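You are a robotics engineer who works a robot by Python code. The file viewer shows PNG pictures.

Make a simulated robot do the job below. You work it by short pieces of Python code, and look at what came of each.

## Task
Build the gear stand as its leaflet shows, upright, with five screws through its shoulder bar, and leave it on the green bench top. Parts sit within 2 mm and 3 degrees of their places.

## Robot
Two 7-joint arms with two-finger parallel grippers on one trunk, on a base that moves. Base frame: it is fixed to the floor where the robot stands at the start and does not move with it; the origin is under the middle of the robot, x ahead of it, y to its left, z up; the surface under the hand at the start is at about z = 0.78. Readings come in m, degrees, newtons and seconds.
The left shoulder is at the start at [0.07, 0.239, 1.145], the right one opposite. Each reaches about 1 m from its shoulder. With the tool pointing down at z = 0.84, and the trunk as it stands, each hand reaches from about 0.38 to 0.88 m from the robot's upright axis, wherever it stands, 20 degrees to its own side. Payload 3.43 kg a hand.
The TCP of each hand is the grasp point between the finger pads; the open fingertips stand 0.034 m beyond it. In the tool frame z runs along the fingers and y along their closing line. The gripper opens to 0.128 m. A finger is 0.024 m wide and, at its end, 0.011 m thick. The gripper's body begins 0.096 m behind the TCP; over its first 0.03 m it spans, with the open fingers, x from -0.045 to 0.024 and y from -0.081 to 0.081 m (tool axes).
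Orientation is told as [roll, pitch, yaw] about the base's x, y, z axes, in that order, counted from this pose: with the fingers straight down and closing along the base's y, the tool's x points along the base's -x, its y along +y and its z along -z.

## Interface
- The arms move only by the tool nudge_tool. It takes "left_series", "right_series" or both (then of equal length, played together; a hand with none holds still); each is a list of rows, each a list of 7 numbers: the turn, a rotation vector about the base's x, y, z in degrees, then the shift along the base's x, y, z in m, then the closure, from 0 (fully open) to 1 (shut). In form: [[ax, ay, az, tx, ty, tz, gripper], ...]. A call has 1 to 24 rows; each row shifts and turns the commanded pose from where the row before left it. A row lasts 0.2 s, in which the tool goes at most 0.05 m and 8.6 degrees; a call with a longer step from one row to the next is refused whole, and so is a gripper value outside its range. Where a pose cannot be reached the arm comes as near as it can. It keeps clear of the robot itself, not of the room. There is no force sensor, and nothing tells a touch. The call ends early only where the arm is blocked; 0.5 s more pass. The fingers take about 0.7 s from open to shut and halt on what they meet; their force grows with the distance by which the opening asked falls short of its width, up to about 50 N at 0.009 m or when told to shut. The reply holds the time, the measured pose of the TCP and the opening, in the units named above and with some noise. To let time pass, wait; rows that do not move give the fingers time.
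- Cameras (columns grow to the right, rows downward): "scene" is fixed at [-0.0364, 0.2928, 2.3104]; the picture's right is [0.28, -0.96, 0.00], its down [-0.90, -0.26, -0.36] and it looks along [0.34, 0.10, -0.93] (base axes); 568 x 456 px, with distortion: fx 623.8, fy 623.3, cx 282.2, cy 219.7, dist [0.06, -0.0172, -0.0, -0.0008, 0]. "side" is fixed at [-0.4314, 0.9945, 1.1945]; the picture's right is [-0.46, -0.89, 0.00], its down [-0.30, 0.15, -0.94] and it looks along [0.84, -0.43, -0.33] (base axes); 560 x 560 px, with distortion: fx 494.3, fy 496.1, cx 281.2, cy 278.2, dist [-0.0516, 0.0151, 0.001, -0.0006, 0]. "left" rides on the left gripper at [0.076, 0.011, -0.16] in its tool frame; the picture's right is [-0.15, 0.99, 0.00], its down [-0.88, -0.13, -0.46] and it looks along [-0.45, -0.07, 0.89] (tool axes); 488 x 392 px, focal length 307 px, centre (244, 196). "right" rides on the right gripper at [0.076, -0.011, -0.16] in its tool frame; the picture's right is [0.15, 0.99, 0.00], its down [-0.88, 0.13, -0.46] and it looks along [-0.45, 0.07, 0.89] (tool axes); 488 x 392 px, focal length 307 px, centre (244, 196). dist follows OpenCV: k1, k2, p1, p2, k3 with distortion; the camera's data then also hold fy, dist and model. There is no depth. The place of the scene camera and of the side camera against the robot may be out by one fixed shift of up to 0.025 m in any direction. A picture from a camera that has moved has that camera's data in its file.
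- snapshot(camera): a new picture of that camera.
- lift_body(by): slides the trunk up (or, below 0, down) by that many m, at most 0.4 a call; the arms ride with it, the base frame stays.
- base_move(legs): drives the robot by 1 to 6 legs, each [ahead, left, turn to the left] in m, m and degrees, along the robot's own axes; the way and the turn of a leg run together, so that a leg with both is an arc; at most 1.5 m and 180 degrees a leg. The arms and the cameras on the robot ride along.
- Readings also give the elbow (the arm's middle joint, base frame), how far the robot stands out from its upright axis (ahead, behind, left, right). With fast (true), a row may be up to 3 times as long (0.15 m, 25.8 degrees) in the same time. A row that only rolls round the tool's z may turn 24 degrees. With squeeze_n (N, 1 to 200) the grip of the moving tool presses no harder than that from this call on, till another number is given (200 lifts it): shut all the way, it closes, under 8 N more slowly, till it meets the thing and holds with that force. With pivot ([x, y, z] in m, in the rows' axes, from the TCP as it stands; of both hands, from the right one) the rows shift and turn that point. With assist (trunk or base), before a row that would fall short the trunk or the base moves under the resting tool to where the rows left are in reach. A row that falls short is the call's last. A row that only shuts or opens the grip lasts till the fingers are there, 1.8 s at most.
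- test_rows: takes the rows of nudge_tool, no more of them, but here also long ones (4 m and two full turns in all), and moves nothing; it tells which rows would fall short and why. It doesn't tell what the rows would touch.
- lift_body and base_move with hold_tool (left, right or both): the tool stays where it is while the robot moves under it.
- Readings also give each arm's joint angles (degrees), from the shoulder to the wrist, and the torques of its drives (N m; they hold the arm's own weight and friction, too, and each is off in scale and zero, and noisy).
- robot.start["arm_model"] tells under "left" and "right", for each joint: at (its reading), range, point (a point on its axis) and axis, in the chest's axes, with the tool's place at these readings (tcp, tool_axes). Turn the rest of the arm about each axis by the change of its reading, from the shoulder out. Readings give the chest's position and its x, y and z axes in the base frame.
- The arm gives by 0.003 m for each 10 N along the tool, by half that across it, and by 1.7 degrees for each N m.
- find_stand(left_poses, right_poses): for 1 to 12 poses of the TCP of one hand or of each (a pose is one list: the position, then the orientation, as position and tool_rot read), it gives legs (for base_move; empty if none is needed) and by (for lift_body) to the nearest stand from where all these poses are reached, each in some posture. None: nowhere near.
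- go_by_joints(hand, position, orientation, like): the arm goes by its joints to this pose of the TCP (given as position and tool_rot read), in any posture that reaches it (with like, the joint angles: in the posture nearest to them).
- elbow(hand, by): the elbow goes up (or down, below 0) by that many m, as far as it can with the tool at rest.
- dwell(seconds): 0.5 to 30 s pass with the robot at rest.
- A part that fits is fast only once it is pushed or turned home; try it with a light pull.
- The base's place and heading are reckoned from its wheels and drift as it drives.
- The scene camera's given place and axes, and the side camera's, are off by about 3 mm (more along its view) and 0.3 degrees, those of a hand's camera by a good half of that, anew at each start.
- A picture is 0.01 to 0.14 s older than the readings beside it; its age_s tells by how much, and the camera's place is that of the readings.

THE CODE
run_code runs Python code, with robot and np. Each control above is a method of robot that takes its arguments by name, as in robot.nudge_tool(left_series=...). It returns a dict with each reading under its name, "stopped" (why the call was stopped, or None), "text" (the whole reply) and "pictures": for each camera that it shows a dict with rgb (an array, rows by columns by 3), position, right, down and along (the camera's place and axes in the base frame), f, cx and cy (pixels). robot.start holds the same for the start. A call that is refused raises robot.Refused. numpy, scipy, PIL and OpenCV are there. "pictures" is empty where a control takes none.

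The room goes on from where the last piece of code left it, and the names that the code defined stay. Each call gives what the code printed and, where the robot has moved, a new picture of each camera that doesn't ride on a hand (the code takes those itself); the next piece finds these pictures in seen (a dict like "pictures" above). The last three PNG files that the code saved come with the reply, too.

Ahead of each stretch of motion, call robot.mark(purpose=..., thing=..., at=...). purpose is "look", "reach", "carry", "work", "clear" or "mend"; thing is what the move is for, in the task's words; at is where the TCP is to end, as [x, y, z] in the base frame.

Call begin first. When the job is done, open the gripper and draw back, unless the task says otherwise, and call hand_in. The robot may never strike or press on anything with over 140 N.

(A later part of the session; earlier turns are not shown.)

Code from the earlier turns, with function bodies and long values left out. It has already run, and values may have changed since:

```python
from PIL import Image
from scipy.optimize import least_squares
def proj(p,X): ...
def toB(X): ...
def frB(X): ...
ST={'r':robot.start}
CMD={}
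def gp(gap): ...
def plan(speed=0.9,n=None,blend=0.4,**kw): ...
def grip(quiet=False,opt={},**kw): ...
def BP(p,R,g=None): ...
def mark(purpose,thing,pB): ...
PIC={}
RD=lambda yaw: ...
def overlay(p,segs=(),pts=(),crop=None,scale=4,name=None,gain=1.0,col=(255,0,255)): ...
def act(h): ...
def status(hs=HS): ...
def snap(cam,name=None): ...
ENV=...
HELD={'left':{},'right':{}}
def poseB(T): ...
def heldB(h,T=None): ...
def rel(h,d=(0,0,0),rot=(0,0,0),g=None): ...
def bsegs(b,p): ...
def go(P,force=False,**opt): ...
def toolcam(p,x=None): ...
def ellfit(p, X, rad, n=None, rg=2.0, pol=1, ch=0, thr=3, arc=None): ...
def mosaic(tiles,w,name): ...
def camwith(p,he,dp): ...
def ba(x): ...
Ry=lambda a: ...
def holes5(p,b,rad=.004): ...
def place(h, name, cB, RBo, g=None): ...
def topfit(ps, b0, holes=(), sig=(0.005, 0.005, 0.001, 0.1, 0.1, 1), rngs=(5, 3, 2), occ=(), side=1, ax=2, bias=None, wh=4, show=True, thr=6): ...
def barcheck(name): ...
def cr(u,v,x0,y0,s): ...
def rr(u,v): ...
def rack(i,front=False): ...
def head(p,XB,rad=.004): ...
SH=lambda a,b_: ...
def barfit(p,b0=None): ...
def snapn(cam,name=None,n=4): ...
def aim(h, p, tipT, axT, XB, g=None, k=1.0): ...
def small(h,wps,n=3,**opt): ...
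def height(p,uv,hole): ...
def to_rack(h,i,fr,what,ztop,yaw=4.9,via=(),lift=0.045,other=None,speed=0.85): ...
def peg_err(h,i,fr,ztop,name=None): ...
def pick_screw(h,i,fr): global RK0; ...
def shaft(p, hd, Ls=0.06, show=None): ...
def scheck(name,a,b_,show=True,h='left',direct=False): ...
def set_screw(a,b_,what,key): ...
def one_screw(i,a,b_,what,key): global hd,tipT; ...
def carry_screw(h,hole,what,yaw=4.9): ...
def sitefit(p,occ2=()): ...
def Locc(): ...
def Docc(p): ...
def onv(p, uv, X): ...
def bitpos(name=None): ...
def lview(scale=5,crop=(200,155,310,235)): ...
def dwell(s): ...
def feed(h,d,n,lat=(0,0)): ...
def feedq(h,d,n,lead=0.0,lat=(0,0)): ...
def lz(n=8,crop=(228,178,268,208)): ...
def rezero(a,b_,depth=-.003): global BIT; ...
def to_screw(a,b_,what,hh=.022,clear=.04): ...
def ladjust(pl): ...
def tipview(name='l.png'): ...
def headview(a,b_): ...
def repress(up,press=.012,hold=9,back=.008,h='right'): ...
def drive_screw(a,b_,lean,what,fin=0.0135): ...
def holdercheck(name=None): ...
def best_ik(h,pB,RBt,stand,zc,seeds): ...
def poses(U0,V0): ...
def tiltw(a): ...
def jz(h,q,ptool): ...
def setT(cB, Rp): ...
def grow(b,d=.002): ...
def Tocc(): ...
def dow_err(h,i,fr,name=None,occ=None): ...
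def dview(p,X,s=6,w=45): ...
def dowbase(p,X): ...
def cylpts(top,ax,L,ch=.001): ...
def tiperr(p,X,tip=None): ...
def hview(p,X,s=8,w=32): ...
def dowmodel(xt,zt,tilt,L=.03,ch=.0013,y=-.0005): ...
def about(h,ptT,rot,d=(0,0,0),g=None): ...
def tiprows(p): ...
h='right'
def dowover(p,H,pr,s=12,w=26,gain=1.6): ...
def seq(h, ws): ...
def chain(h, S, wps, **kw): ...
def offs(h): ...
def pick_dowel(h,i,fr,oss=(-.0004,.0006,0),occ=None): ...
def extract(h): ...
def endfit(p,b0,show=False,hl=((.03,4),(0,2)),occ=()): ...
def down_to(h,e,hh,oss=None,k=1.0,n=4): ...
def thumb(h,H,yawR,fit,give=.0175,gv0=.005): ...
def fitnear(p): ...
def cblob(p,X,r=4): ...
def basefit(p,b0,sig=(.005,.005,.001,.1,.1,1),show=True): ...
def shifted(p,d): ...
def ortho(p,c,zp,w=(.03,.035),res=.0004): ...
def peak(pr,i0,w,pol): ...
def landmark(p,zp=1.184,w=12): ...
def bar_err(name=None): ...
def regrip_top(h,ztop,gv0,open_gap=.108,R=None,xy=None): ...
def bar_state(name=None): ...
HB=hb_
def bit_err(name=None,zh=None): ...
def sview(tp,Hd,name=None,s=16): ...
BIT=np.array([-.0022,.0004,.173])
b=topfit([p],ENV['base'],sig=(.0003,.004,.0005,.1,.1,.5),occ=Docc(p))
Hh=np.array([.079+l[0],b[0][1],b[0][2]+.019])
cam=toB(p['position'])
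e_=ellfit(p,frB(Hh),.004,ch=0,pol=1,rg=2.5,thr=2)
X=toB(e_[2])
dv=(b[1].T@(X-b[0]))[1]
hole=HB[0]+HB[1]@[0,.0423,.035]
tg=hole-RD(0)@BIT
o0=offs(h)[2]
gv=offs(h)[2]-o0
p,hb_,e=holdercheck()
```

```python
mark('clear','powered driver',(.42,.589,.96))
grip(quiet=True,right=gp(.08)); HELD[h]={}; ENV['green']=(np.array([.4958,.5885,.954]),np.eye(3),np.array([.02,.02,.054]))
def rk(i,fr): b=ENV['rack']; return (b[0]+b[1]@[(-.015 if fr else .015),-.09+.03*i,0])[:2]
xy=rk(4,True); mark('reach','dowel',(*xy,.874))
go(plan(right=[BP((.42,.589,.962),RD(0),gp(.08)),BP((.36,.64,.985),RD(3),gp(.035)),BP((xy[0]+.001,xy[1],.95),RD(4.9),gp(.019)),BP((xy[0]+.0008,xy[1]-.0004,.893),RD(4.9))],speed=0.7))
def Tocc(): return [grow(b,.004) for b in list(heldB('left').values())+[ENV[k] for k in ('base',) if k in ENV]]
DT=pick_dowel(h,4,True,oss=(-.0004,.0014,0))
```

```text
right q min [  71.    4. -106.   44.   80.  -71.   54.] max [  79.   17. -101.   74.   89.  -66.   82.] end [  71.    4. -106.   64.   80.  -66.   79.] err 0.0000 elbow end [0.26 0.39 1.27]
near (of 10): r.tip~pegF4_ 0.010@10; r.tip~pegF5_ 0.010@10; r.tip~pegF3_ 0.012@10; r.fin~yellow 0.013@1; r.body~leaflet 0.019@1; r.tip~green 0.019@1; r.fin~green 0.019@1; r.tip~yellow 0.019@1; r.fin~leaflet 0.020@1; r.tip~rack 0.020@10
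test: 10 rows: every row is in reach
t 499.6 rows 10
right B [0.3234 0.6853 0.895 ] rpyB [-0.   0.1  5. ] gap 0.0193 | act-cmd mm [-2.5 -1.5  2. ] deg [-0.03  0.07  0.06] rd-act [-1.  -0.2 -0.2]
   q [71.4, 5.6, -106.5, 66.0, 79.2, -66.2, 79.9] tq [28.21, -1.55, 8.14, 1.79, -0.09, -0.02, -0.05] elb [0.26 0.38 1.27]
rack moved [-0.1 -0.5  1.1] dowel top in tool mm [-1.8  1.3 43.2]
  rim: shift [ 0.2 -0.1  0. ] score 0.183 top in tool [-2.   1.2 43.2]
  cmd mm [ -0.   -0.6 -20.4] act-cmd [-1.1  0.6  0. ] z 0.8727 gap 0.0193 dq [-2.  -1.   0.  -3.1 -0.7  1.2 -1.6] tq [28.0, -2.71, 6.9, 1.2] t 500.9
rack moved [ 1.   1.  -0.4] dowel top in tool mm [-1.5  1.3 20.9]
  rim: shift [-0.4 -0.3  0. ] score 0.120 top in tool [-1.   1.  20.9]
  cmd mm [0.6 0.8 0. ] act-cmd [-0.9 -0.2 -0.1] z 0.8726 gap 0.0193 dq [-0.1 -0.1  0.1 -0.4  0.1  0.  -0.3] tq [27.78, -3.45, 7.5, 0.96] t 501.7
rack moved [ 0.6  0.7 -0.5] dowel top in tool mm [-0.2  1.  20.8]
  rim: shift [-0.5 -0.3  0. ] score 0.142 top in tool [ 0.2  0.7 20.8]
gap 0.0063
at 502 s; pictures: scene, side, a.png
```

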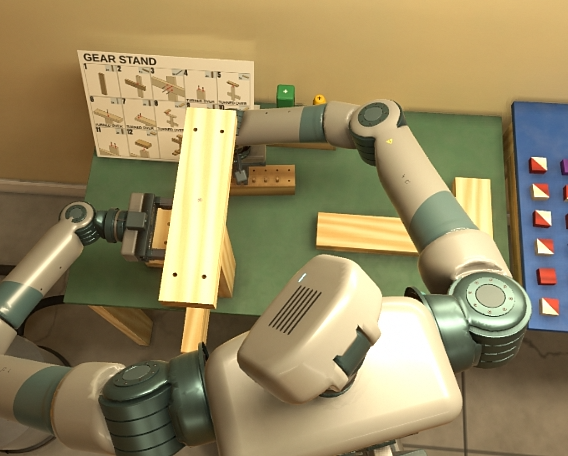

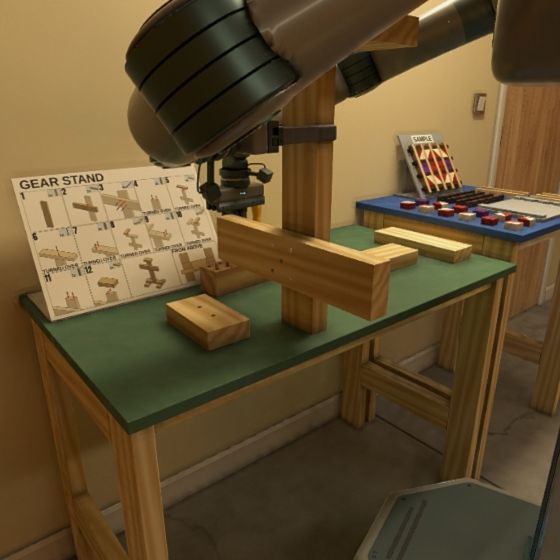

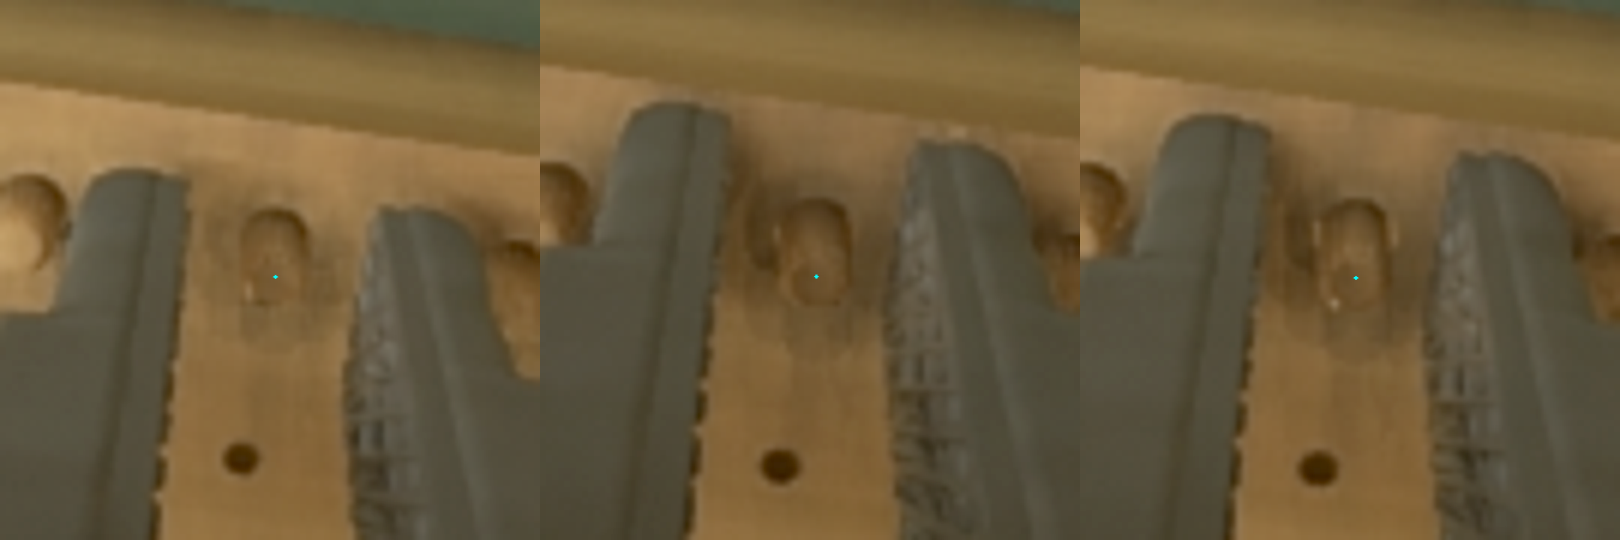

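```python
def bhole(b,a,s): return b[0]+b[1]@[a*.136,s*.024,.019]
def barfit(p,b0,show=False):
    occ=[grow(v,.003) for k,v in ENV.items() if k.startswith('dow') or k.startswith('footN')]
    return topfit([p],b0,sig=(.005,.005,.0006,.3,.3,1),rngs=(7,3,2),occ=occ,show=show)
def edge_rows(p):
    g=(p['rgb'][:,243:246,0].astype(float).mean(1)/255)**2.2
    i=141+np.argmax(g[141:150][::-1]>.9*g[141:150].max()); i=149-(i-141); hi=g[141:150].max(); lo=g[152:155].mean(); tip=i+.5+np.clip((g[i+1:153]-lo)/(hi-lo),0,1).sum()-np.clip((hi-g[i])/(hi-lo),0,1)
    hi=g[176:179].mean(); lo=g[167:170].mean(); top=176.5-np.clip((g[170:177]-lo)/(hi-lo),0,1).sum()
    return tip,top
def dowpose(p,zt,y=-.0002):
    q=toolcam(p); r_=edge_rows(p)
    def m(x):
        ax=np.array([np.sin(np.radians(x[1])),0,np.cos(np.radians(x[1]))]); top=np.array([x[0],y,zt]); th=np.linspace(0,2*np.pi,60); a=np.cross(ax,[0,1,0]); D=np.cos(th)[:,None]*a+np.sin(th)[:,None]*np.array([0,1,0])
        uv=proj(q,np.vstack([top+.0027*D,top+ax*.0025+.004*D,top+ax*.0275+.004*D,top+ax*.03+.0027*D])); return uv[:,1].min(),uv[:,1].max(),top+ax*.03
    s=least_squares(lambda x:np.array(m(x)[:2])-r_,[0,0],x_scale=[.001,1]); tip=m(s.x)[2]
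    print('  rows',np.round(r_,2),'top x %.1f tilt %.1f'%(s.x[0]*1000,s.x[1]),'tip',(tip*1000).round(1)); return tip,s.x[1]
print(dowpose(PIC['R91'],.0228),dowpose(PIC['R77'],.0215))
def carry_dowel(h,H,yaw,vias):
    mark('carry','dowel',H+[0,0,.05]); S=extract(h); c=toB(S[-1][0])
    go(chain(h,S,[BP(c+[0.004,0,.05],RD(4.9))]+vias+[BP(H+[0,0,.125],RD(yaw)),BP(H+[0,0,.087],RD(yaw))],speed=.85))
BB=ENV['base']; H=bhole(BB,-1,1)
carry_dowel(h,H,5,[BP((.345,.60,1.03),RD(5)),BP((.30,.54,1.22),RD(5)),BP((.13,.58,1.42),RD(5))])
p=snapn('right','R112',6); BB=barfit(p,BB,True); H=bhole(BB,-1,1); TIP,tl=dowpose(p,DT[2]); e=tiperr(p,H); tiprows(p)
e_=ellfit(p,frB(H),.004); print('hole in bar',((toB(e_[2])-BB[0])@BB[1]*1000).round(2),e_[1])
Image.fromarray(hview(p,H,10,40)).save('a.png'); overlay(p,bsegs(BB,p),scale=2,name='b.png')
```

```text
rows [149.13 173.  ] top x -0.0 tilt -0.2 tip [-0.1 -0.2 52.8]
  rows [148.72 172.25] top x 1.1 tilt -1.1 tip [ 0.6 -0.2 51.5]
(array([-0.0001, -0.0002,  0.0528]), np.float64(-0.21536572530881054)) (array([ 0.0006, -0.0002,  0.0515]), np.float64(-1.091132499771201))
right q min [  69.  -10. -106.   61.   79.  -92.   77.] max [125.  30. -79. 116. 125. -65. 131.] end [124. -10. -82. 106. 122. -82. 131.] err 0.0001 elbow end [0.17 0.47 1.65]
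near (of 27): r.dowel~rack -0.014@1; r.tip~rack 0.003@1; r.tip~pegF5_ 0.011@2; r.body~l.shoulder 0.013@1; r.tip~pegF3_ 0.016@3; r.dowel~pegF5_ 0.019@1; r.dowel~pegF3_ 0.025@4; r.wrist~base 0.026@7; r.fin~l.shoulder 0.029@1
test: 27 rows: every row is in reach
t 508.8 rows 27
right B [-0.0586  0.7291  1.3898] rpyB [-0.1  0.1  4.9] gap 0.0063 | act-cmd mm [-1.   1.6  0.8] deg [-0.12  0.11 -0.06] rd-act [-0.3  0.1  0.8]
   q [124.8, -10.3, -82.4, 106.6, 123.1, -81.2, 131.0] tq [17.22, 7.07, 8.75, -4.21, -0.06, 0.03, -0.2] elb [0.16 0.47 1.66]
face [0.0779 0.7044 1.2828] d mm [-0.6  0.4 -0.2] deg [ 0.02 -0.09  0.05] bias 0.20 med px 0.03 edges [(0, 15), (1, 50), (2, 51)]
  rows [150.51 174.32] top x -0.0 tilt -0.9 tip [-0.5 -0.2 50.8]
  hole - tip mm [ -0.1  -1.1 -37.5] tilt [-0.11 -0.12]
  rows 143.. [ 97 191 239 239 239 240 242 227 119  63  71  72  68  61] 169.. [ 18  19  20  18  16 116 238]
hole in bar [-135.43   23.88   19.  ] 0.0035027069044957786
at 509 s; pictures: scene, side, a.png, b.png
```

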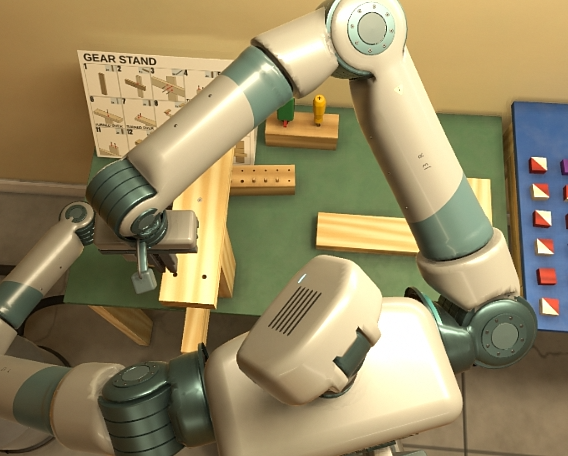

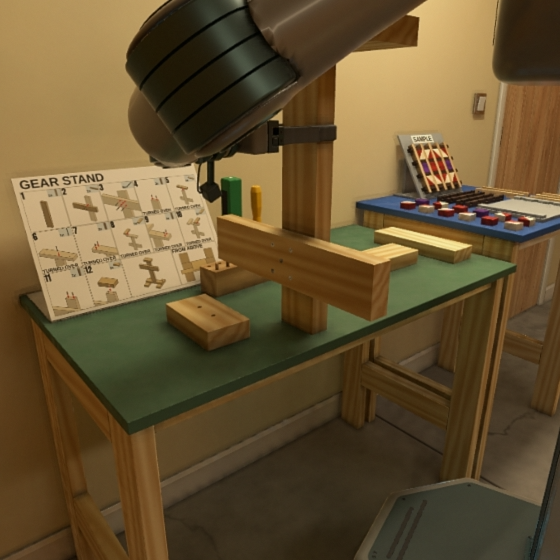

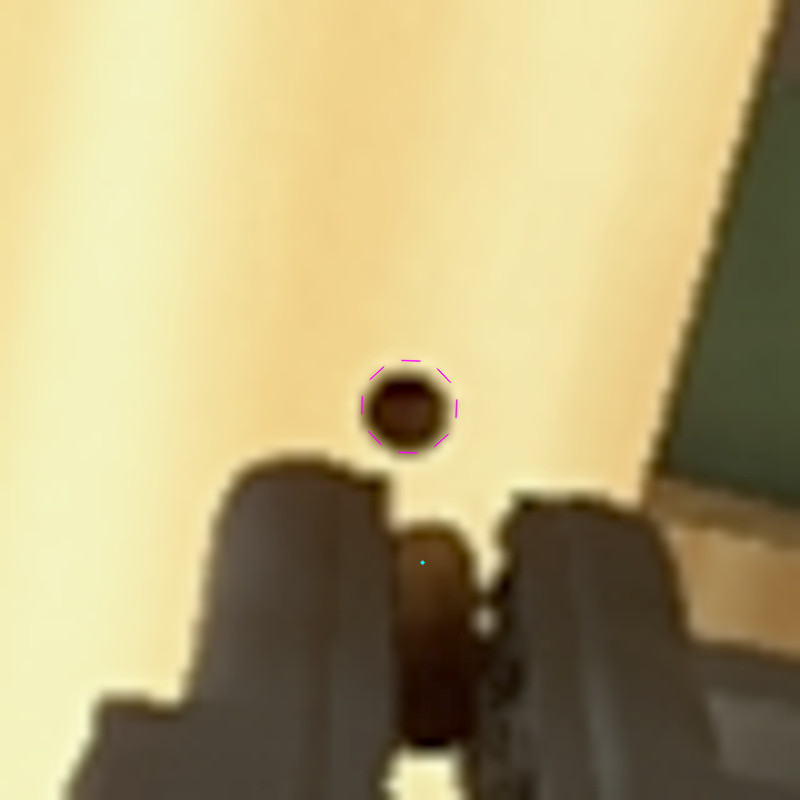

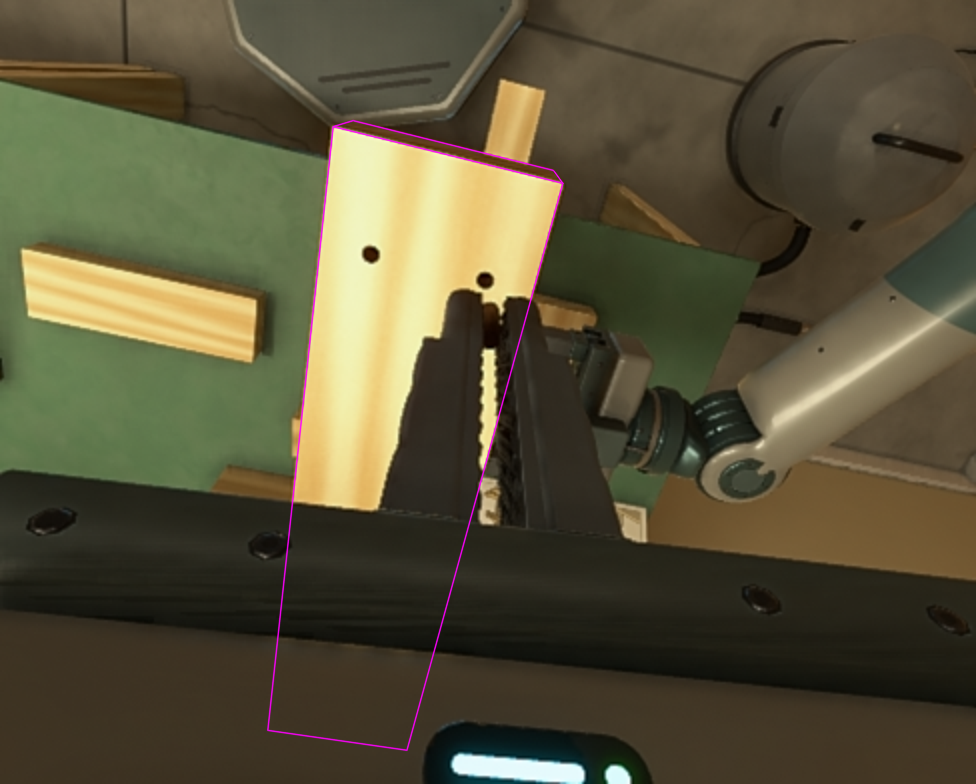

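```python
def bhole(b,a,s): return b[0]+b[1]@[a*.1355,s*.024,.019]
TIP[1]=.0003; H=bhole(BB,-1,1); e=tiperr(p,H)
down_to(h,e,.0045,oss=(-.0006,.0008,0))
p=snapn('right','R113',6); BB=barfit(p,BB,True); H=bhole(BB,-1,1); e=tiperr(p,H); tiprows(p); Image.fromarray(hview(p,H,12)).save('a.png')
```

```text
hole - tip mm [  0.4  -1.6 -37.5] tilt [-0.11 -0.12]
  cmd mm [  0.2  -1.  -33. ] act-cmd [-1.2 -1.  -0.2] z 1.3558 gap 0.0063 dq [-2.  -0.5 -2.8  3.1 -3.1  3.2  2.2] tq [17.87, 6.32, 8.39, -3.49] t 510.3
face [0.0783 0.7037 1.2829] d mm [ 0.4 -0.7  0.1] deg [0.   0.06 0.03] bias 0.26 med px 0.03 edges [(0, 11), (1, 50), (2, 54)]
  hole - tip mm [ 0.9  1.3 -3.2] tilt [-0.07 -0.09]
  rows 143.. [179 177 170 171 172 171 170 130  69  54  61  64  66  62] 169.. [ 13  14  15  14  14 108 219]
at 510 s; pictures: scene, side, a.png
```

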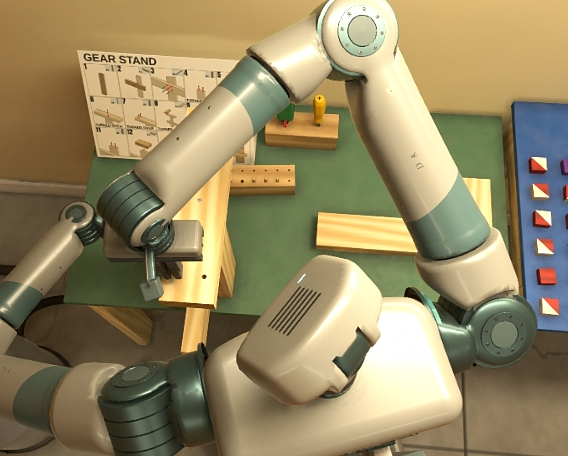

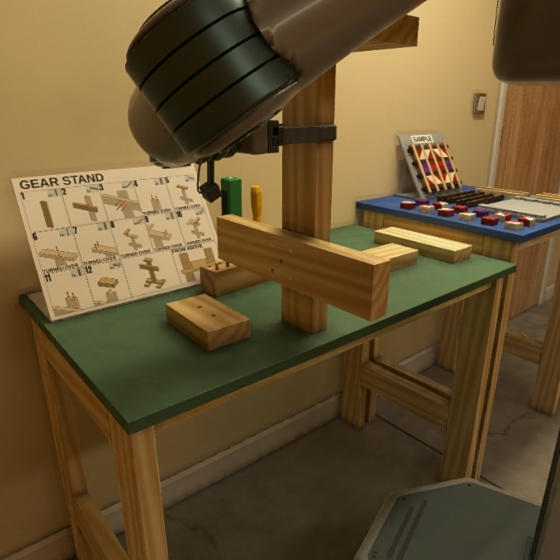

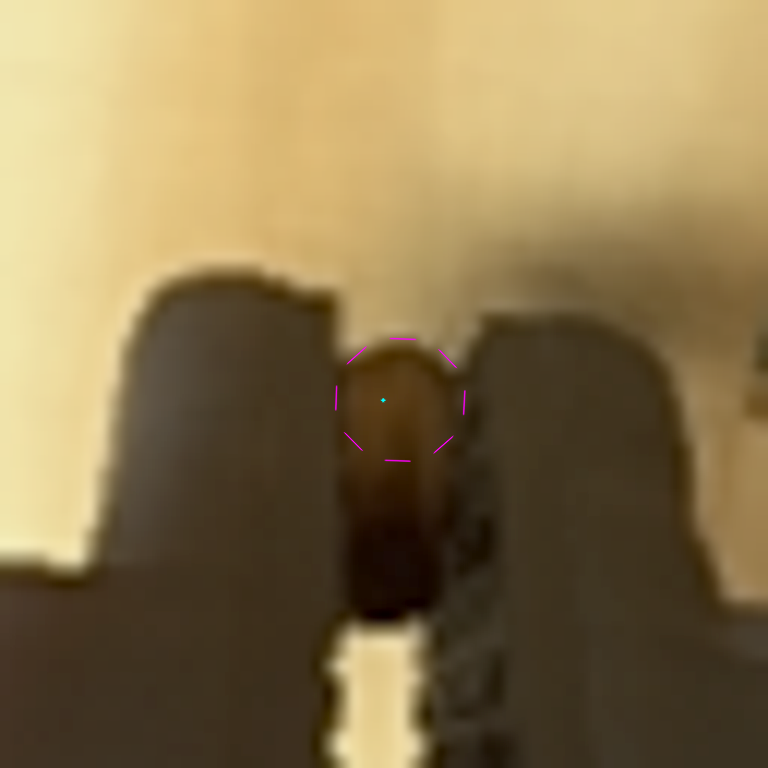

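```python
small(h,[rel(h,(.0009,.0011,-.0005))],n=2)
p=snapn('right','R114',6); BB=barfit(p,BB,True); H=bhole(BB,-1,1); e=tiperr(p,H); tiprows(p); Image.fromarray(hview(p,H,12)).save('a.png')
```

```text
cmd mm [ 0.9  1.1 -0.5] act-cmd [-0.1  0.2  0. ] z 1.3556 gap 0.0063 dq [-0.2 -0.1 -0.2 -0.3 -0.1 -0.1 -0.4] tq [18.19, 6.89, 8.04, -3.98] t 511.2
face [0.0786 0.7042 1.283 ] d mm [0.3 0.4 0.1] deg [-0.    0.06 -0.09] bias 0.27 med px 0.03 edges [(0, 12), (1, 50), (2, 54)]
  hole - tip mm [-0.7 -0.3 -2.8] tilt [-0.08 -0.16]
  rows 143.. [180 178 171 178 184  94  18  34  56  59  62  65  67  63] 169.. [ 14  14  15  14  14 111 224]
at 511 s; pictures: scene, side, a.png
```

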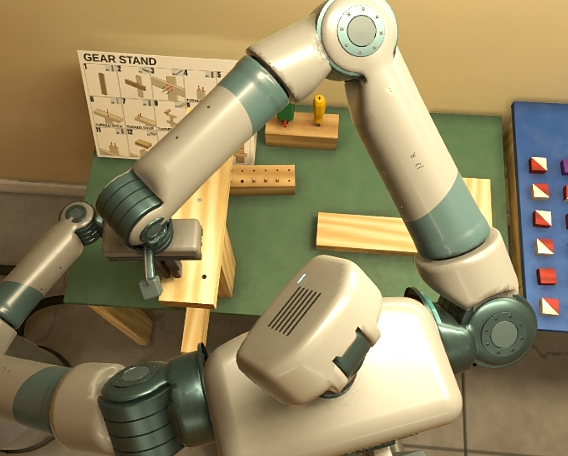

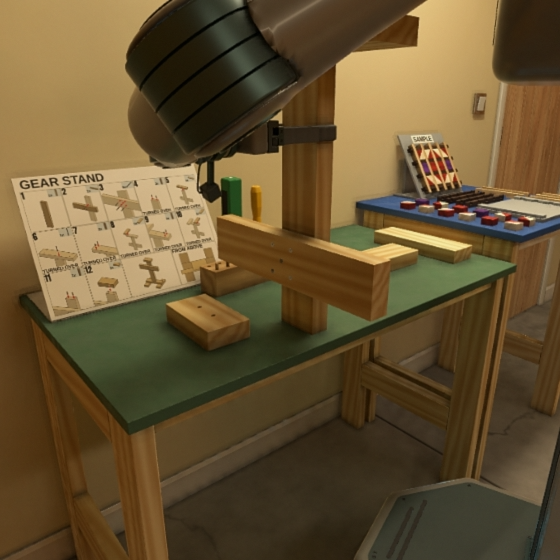

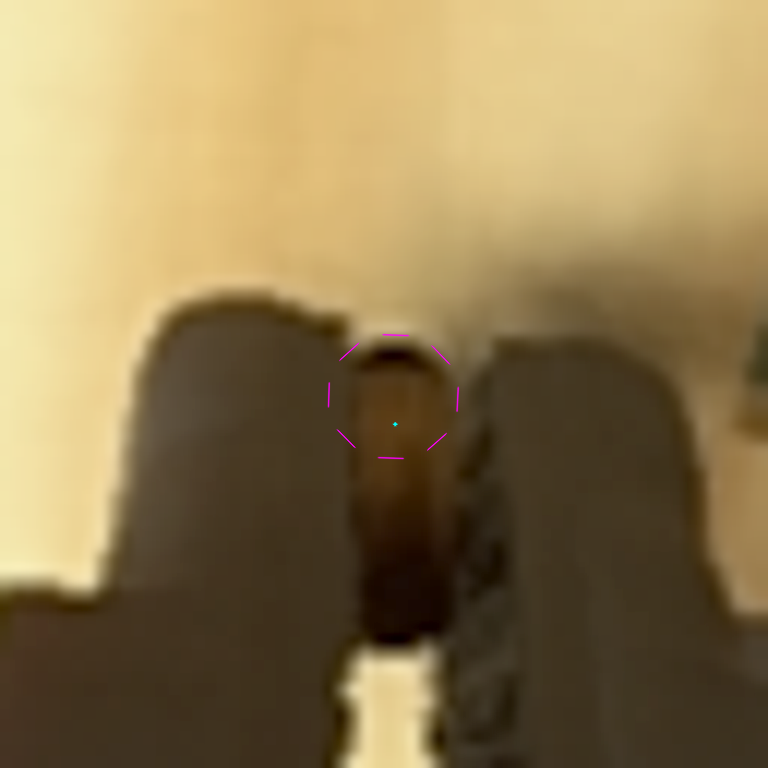

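```python
def feed_dowel(h,H,e):
    mark('work','dowel',H+[0,0,.041]); o0=offs(h)[2]
    small(h,[rel(h,(e[0]*.4,e[1]*.4,e[2]-.004))],n=4); gv=offs(h)[2]-o0
    assert gv<.0028,'not in'
    small(h,[rel(h,(0,0,-.0095))],n=4); print('  depth mm %.1f'%((H[2]-act(h)[0][2]+TIP[2])*1000))
    assert H[2]-act(h)[0][2]+TIP[2]>.006
    return offs(h)[2]-o0
def fitter(a,s):
    def f(p):
        occ=[grow(v,.003) for k,v in ENV.items() if k.startswith('dow') or k.startswith('footN')]
        b=topfit([p],BB,sig=(.005,.005,.002,.5,.5,1),rngs=(8,3,2),occ=occ,show=True); return bhole(b,a,s)
    return f
gv=feed_dowel(h,H,e)
pr_,p=thumb(h,H,RD(5),fitter(-1,1),give=.0185,gv0=gv); status(['left'])
```

```text
cmd mm [-0.3 -0.1 -6.8] act-cmd [-0.7  1.   0.3] z 1.3491 gap 0.0063 dq [-0.4 -0.1 -0.5  0.4 -0.7  0.6  0.4] tq [17.81, 6.17, 6.71, -4.42] t 512.2
  cmd mm [ 0.   0.  -9.5] act-cmd [-0.1  1.1  5.5] z 1.3447 gap 0.0063 dq [-0.3 -0.3 -0.4  0.3 -0.6  0.5  0.4] tq [14.91, 3.72, 3.83, -1.44] t 513.3
  depth mm 8.1
face [0.0753 0.7048 1.2828] d mm [-3.4  0.6 -0.2] deg [-0.04 -0.1  -0.22] bias 0.25 med px 0.03 edges [(0, 13), (1, 54), (2, 55)]
proud mm 13.4 give 17.3 hole in tool [-0.4 -0.5 47.4] tq [8.5, -1.27, -7.74, 3.22] t 517.1
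left B [0.0752 0.7243 1.1397] rpyB [151.9 -89.4 118.2] gap 0.0889 | act-cmd mm [-3.8  3.7  1.9] deg [-0.39 -0.42 -0.12] rd-act [ 0.1 -0.   0.1]
   q [35.0, 54.3, -60.0, 105.4, 151.8, -64.4, -100.3] tq [14.29, 12.89, 9.35, 1.55, 0.39, -0.08, -0.01] elb [-0.23  1.08  1.21]
at 517 s; pictures: scene, side
```

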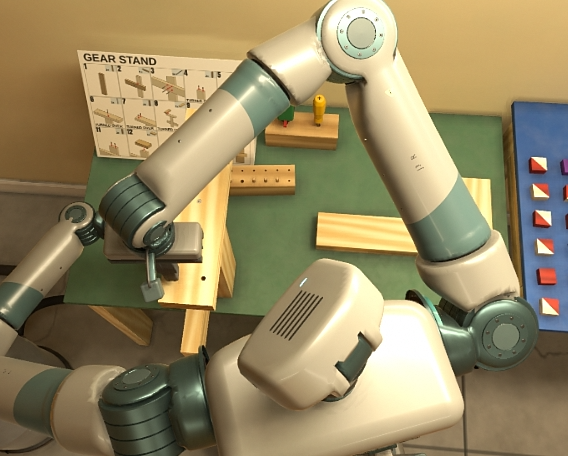

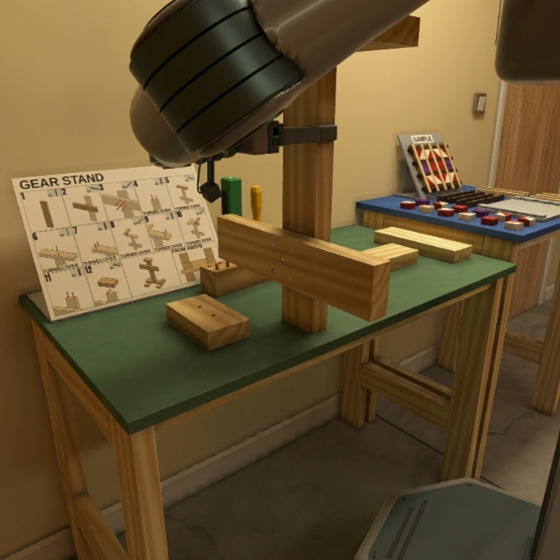

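```python
ENV['dowC']=(H+[0,0,.0066],np.eye(3),np.array([.004,.004,.0066]))
def pick_dowel(h,i,fr,oss=(-.0006,.0008,0),occ=None,zt=.0243):
    p,X,d,rb=dow_err(h,i,fr,occ=occ); Y=dowbase(p,X); im=[dview(p,Y)]; t,R=poseB(p['tcp']); d=(X+Y)/2-t
    d=d+.8*(offs(h)-np.array(oss))*[1,1,.7]
    small(h,[rel(h,(d[0],d[1],-.008)),rel(h,(d[0],d[1],d[2]+zt))],n=4)
    p,X,d,rb=dow_err(h,i,fr,occ=occ); Y=dowbase(p,X); t,R=poseB(p['tcp']); d=(X+Y)/2-t; dt=d@R; im.append(dview(p,Y))
    if abs(dt[1])>.0013 or abs(dt[0])>.003:
        small(h,[rel(h,(d[0]*.5,d[1]*.7,0))],n=2); p,X,d,rb=dow_err(h,i,fr,occ=occ); Y=dowbase(p,X); t,R=poseB(p['tcp']); dt=((X+Y)/2-t)@R; im.append(dview(p,Y))
    assert abs(dt[1])<.002
    grip(quiet=True,**{h:1.0}); print('gap',ST['r'][h+'_finger_gap']); ENV.pop('peg%s%d_'%('BF'[fr],i),None); ENV['rack']=(np.r_[(rb[0][:2]+ENV['rack'][0][:2])/2,ENV['rack'][0][2]],rb[1],rb[2])
    assert .005<ST['r'][h+'_finger_gap']<.009
    HELD[h]={'dowel':(np.array([0,0,.036]),np.eye(3),np.array([.004,.004,.015]))}; mosaic(im,3,'c.png'); return dt
def back_to_rack(i,vias,zup=1.385):
    xy=rk(i,True); mark('reach','dowel',(*xy,.876)); c=toB(CMD[h][0]); vias=[(v[0],v[1],gp(.019)) for v in vias]
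    go(plan(right=[BP((c[0],c[1],zup),RD(5))]+vias+[BP((xy[0]+.004,xy[1]-.002,.955),RD(4.9)),BP((xy[0]+.0008,xy[1]-.0004,.893),RD(4.9))],speed=0.85))
def hover_dowel(h,fit,zt,name,oss=(-.0006,.0003,0)):
    global TIP
    p=snapn(h,name,6); H=fit(p); TIP,tl=dowpose(p,zt,y=.0003); e=tiperr(p,H); im=[hview(p,H,8)]; assert abs(tl)<3,'tilted'
    down_to(h,e,.0045,oss=oss)
    for k in range(3):
        p=snapn(h,None,5); H=fit(p); e=tiperr(p,H); tiprows(p); im.append(hview(p,H,8))
        if np.hypot(*e[:2])<.0009 or k==2: break
        small(h,[rel(h,(e[0]*.7,e[1]*.7,min(0,e[2]+.0025)*.5))],n=2)
    mosaic(im,len(im),'a.png'); return H,e
def bfit(a,s):
    def f(p):
        global BB
        BB=barfit(p,BB,True); return bhole(BB,a,s)
    return f
VN=[BP((.345,.59,1.03),RD(5)),BP((.30,.54,1.22),RD(5)),BP((.13,.58,1.42),RD(5))]
back_to_rack(3,VN[::-1]); DT=pick_dowel(h,3,True)
H=bhole(BB,-1,-1); carry_dowel(h,H,5,VN)
H,e=hover_dowel(h,bfit(-1,-1),DT[2],'R115')
```

```text
right q min [  71.  -12. -108.   67.   80.  -90.   79.] max [123.  29. -84. 115. 122. -65. 133.] end [  71.    8. -108.   67.   80.  -65.   79.] err 0.0000 elbow end [0.26 0.36 1.28]
near (of 23): r.tip~dowC 0.008@1; r.tip~pegF3_ 0.009@23; r.tip~pegF2_ 0.012@23; r.tip~base 0.014@1; r.tip~rack 0.020@23
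test: 23 rows: every row is in reach
t 522.3 rows 23
right B [0.3305 0.6569 0.8918] rpyB [-0.1 -0.2  5.1] gap 0.018 | act-cmd mm [ 1.3 -0.8 -1.2] deg [-0.03 -0.21  0.18] rd-act [-0.4 -0.7 -1. ]
   q [71.8, 9.2, -107.8, 69.7, 78.7, -64.8, 80.3] tq [29.0, -1.9, 8.47, 0.07, 0.06, -0.02, -0.16] elb [0.27 0.36 1.28]
rack moved [-0.4 -0.6  0.8] dowel top in tool mm [ 2.6  0.9 40. ]
  rim: shift [ 0.  -0.2  0. ] score 0.206 top in tool [ 2.6  0.7 40. ]
  cmd mm [ -1.   -0.8 -16.4] act-cmd [ 0.  -0.   0.3] z 0.8769 gap 0.018 dq [-1.4 -0.6 -0.1 -1.6 -0.6  0.7 -0.6] tq [28.14, -1.28, 7.2, 1.24] t 523.7
rack moved [-0.3 -0.1  0.3] dowel top in tool mm [ 0.1  1.1 25.1]
  rim: shift [-0.2 -0.2  0. ] score 0.136 top in tool [ 0.3  1.  25.1]
gap 0.0061
right q min [  70.   -6. -108.   66.   78.  -91.   79.] max [126.  29. -79. 116. 127. -64. 134.] end [125.  -6. -82. 115. 123. -80. 134.] err 0.0000 elbow end [0.18 0.44 1.67]
near (of 26): r.dowel~rack -0.010@1; r.tip~rack 0.007@1; r.cam~head 0.009@24; r.tip~pegF2_ 0.016@2; r.body~l.shoulder 0.018@1; r.dowel~pegF2_ 0.024@1
test: 26 rows: every row is in reach
t 530.9 rows 26
right B [-0.0565  0.6806  1.3892] rpyB [-0.2 -0.1  5. ] gap 0.0061 | act-cmd mm [0.2 0.9 0.1] deg [-0.19 -0.09  0.03] rd-act [-1.  -0.1  0. ]
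   q [126.0, -5.3, -81.8, 115.1, 124.5, -79.0, 133.9] tq [17.07, 5.71, 6.93, -3.53, -0.04, 0.0, 0.02] elb [0.18 0.44 1.68]
face [0.079  0.704  1.2829] d mm [ 0.3 -0.2 -0. ] deg [ 0.   -0.06 -0.02] bias 0.24 med px 0.02 edges [(0, 28), (1, 50), (2, 18)]
  rows [148.94 172.25] top x -0.3 tilt -0.7 tip [-0.7  0.3 55.1]
  hole - tip mm [ -0.7  -1.2 -32.2] tilt [ 0.09 -0.19]
  cmd mm [ -0.1  -0.8 -27.7] act-cmd [ 0.6 -0.8  0.2] z 1.3615 gap 0.0061 dq [-1.6 -0.6 -2.4  2.5 -2.8  2.5  1.8] tq [17.92, 5.68, 7.87, -3.4] t 532.2
face [0.0784 0.704  1.283 ] d mm [-0.5  0.   0. ] deg [ 0.02 -0.01  0.05] bias 0.26 med px 0.03 edges [(0, 37), (1, 50), (2, 15)]
  hole - tip mm [-1.5  1.2 -4.6] tilt [ 0.08 -0.27]
  rows 143.. [212 218 163  81  35  38  54  65  66  67  67  67  65  59] 169.. [ 13  11  24 119 228 231 227]
  cmd mm [-1.1  0.9 -1. ] act-cmd [-1.6 -0.5  0.4] z 1.3607 gap 0.0061 dq [ 0.1 -0.3  0.   0.  -0.1  0.2  0.2] tq [18.22, 5.21, 8.03, -3.53] t 532.9
face [0.0771 0.7044 1.2831] d mm [-1.3  0.4  0.1] deg [ 0.03  0.01 -0.03] bias 0.28 med px 0.03 edges [(0, 36), (1, 50), (2, 14)]
  hole - tip mm [ 0.5  0.6 -3.6] tilt [ 0.07 -0.32]
  rows 143.. [207 208 204 212 205 106  55  68  70  69  68  67  65  58] 169.. [ 13  11  31 124 227 229 224]
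at 533 s; pictures: scene, side, c.png, a.png
```

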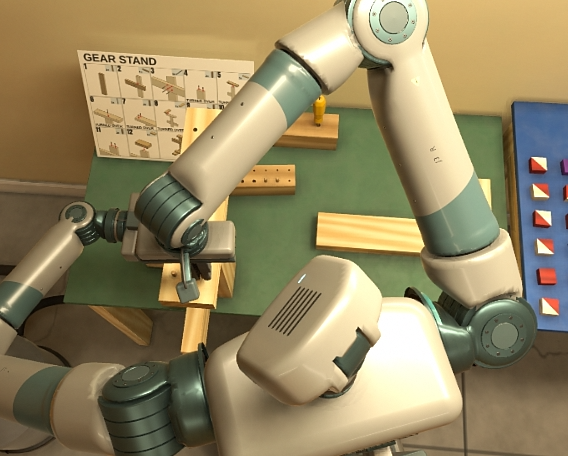

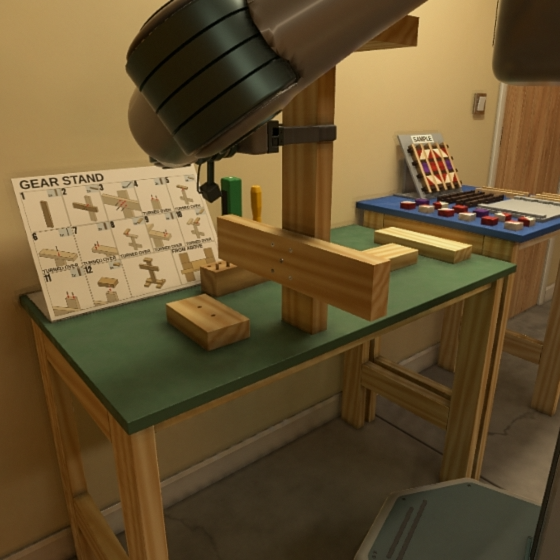

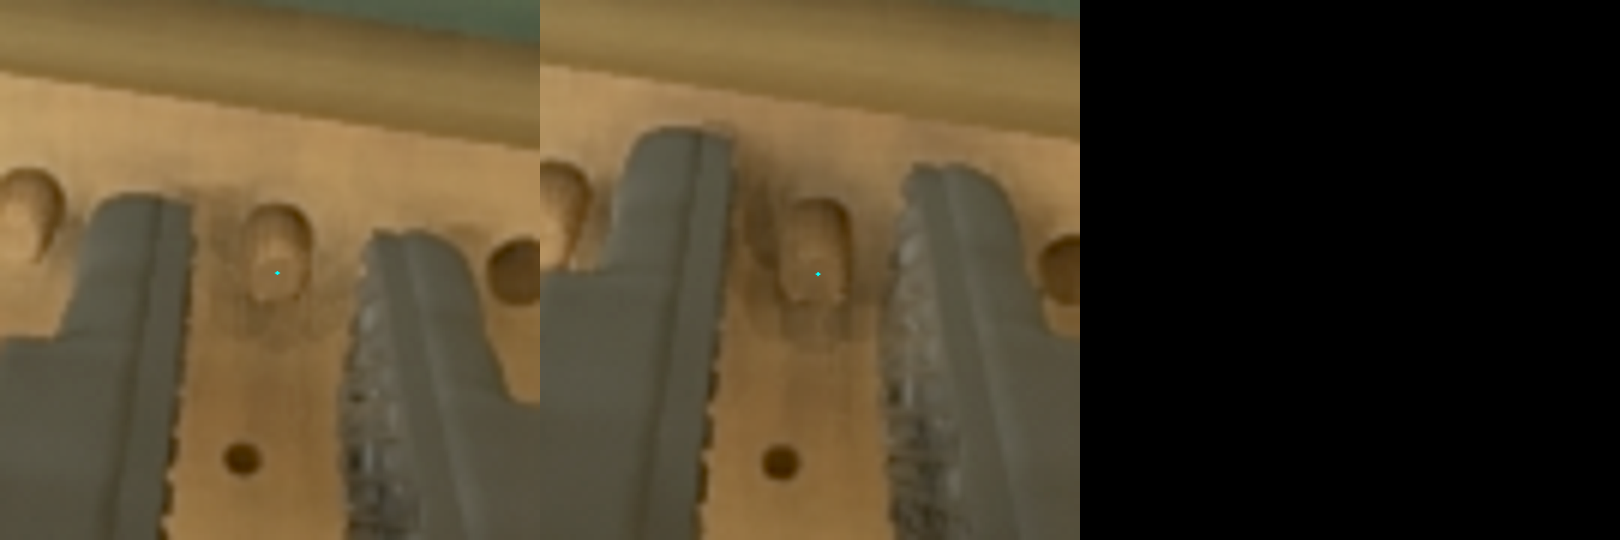

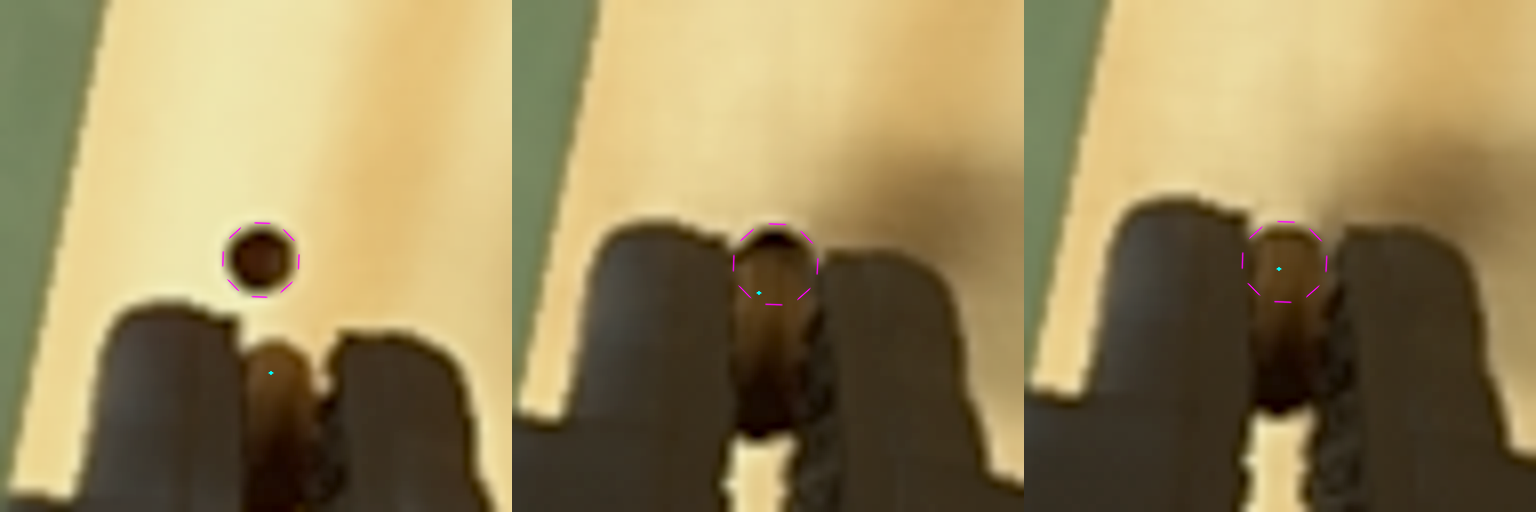

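```python
TIP[0]+=.0006
small(h,[rel(h,(.0005,.0004,-.0007))],n=2)
p=snapn(h,None,5); H=bfit(-1,-1)(p); e=tiperr(p,H); tiprows(p); Image.fromarray(hview(p,H,12)).save('a.png')
assert np.hypot(*e[:2])<.0009
gv=feed_dowel(h,H,e)
pr_,p=thumb(h,H,RD(5),fitter(-1,-1),give=.0185,gv0=gv)
```

```text
cmd mm [ 0.5  0.4 -0.7] act-cmd [ 0.2 -0.9 -1.2] z 1.3584 gap 0.0061 dq [-0.2  0.1 -0.1  0.1 -0.1  0.   0. ] tq [17.66, 4.65, 7.24, -3.97] t 533.4
face [0.079  0.7042 1.2828] d mm [ 1.9 -0.2 -0.3] deg [-0.05 -0.25 -0.04] bias 0.18 med px 0.03 edges [(0, 37), (1, 50), (2, 14)]
  hole - tip mm [ 0.6  0.6 -2.2] tilt [ 0.05 -0.28]
  rows 143.. [211 210 205 210 198 102  58  72  72  72  71  70  68  61] 169.. [ 14  11  34 131 235 236 232]
  cmd mm [ 0.3  0.2 -6.2] act-cmd [-1.1  0.3 -0.1] z 1.3532 gap 0.0061 dq [-0.3 -0.3 -0.6  0.2 -0.7  0.6  0.3] tq [17.05, 6.28, 7.31, -2.73] t 534.9
  cmd mm [ 0.   0.  -9.5] act-cmd [-1.7 -1.5  6.1] z 1.3499 gap 0.0061 dq [-0.3 -0.1 -0.4  0.4 -0.5  0.5  0.4] tq [15.07, 2.83, 3.75, -1.64] t 536.1
  depth mm 6.3
face [0.079  0.7046 1.2829] d mm [-0.   0.4  0.2] deg [ 0.01 -0.06 -0.13] bias 0.26 med px 0.04 edges [(0, 40), (2, 14)]
proud mm 13.3 give 18.9 hole in tool [-3.4 -0.5 47.2] tq [8.07, -3.19, -8.76, 3.03] t 539.9
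at 540 s; pictures: scene, side, a.png
```

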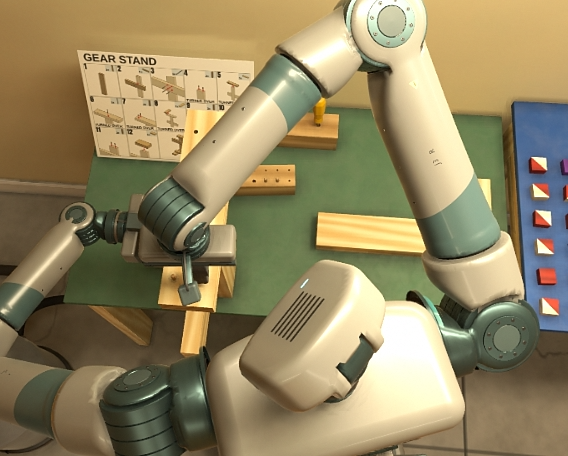

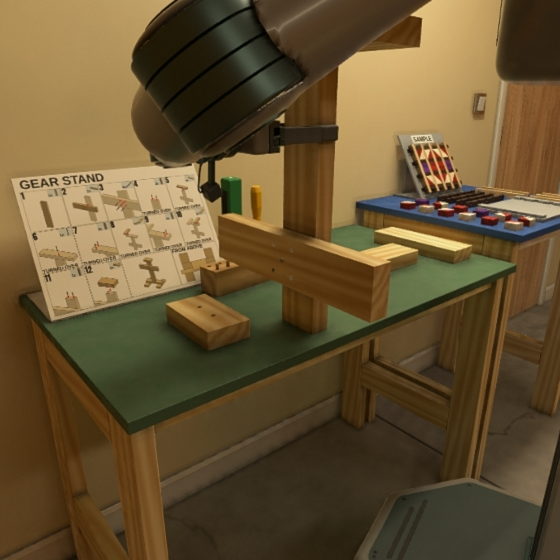

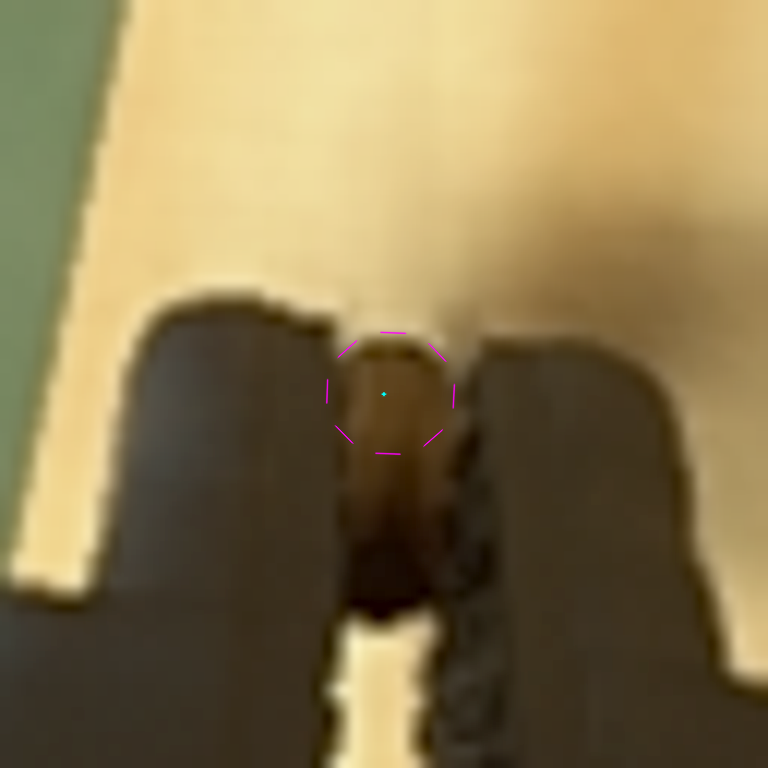

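```python
ENV['dowD']=(bhole(BB,-1,-1)+[0,0,.0066],np.eye(3),np.array([.004,.004,.0066]))
fb=ENV['footR']; yf=np.degrees(np.arctan2(fb[1][1,0],fb[1][0,0])); print(fb[0],yf)
mark('reach','foot',(fb[0][0],fb[0][1],.822)); c=toB(CMD[h][0])
go(plan(right=[BP((c[0],c[1],1.385),RD(5)),BP((.10,.53,1.36),RD(40),gp(.06)),BP((.215,.37,1.13),RD(yf),gp(.122)),BP((fb[0][0],fb[0][1],.975),RD(yf))],speed=0.9))
p=snapn('right','R116',6); b=topfit([p],fb,sig=(.005,.005,.001,.1,.1,1)); overlay(p,bsegs(b,p),scale=2,name='a.png')
print([toB(snap('right')['pp'][0]).round(4) for i in range(3)])
```

```text
[0.2205 0.3487 0.7989] 89.98731469241294
right q min [  68.   -7. -101.  116.   62.  -92.    5.] max [124.  55. -82. 138. 122. -74. 136.] end [  68.   55. -101.  125.   62.  -75.    5.] err 0.0000 elbow end [0.22 0.03 1.31]
near (of 18): r.tip~dowD 0.007@1; r.tip~base 0.013@1; r.cam~head 0.017@2
test: 18 rows: every row is in reach
t 544.7 rows 18
right B [0.221  0.3487 0.9745] rpyB [ 0.  -0.1 90.2] gap 0.1216 | act-cmd mm [ 0.5  0.  -0.5] deg [0.11 0.01 0.23] rd-act [-0.7 -0.4  0.2]
   q [68.6, 55.2, -101.8, 126.6, 61.6, -74.5, 5.9] tq [18.7, 3.16, 7.3, 3.94, 0.05, -0.26, 0.02] elb [0.22 0.02 1.32]
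face [0.2197 0.3473 0.7975] d mm [-0.8 -1.4 -1.4] deg [-0.  -0.   0.1] bias -0.08 med px 0.03 edges [(0, 86), (2, 82), (3, 31)]
[array([0.2217, 0.3491, 0.9744]), array([0.2217, 0.3491, 0.9744]), array([0.2217, 0.3491, 0.9744])]
at 545 s; pictures: scene, side, a.png
```

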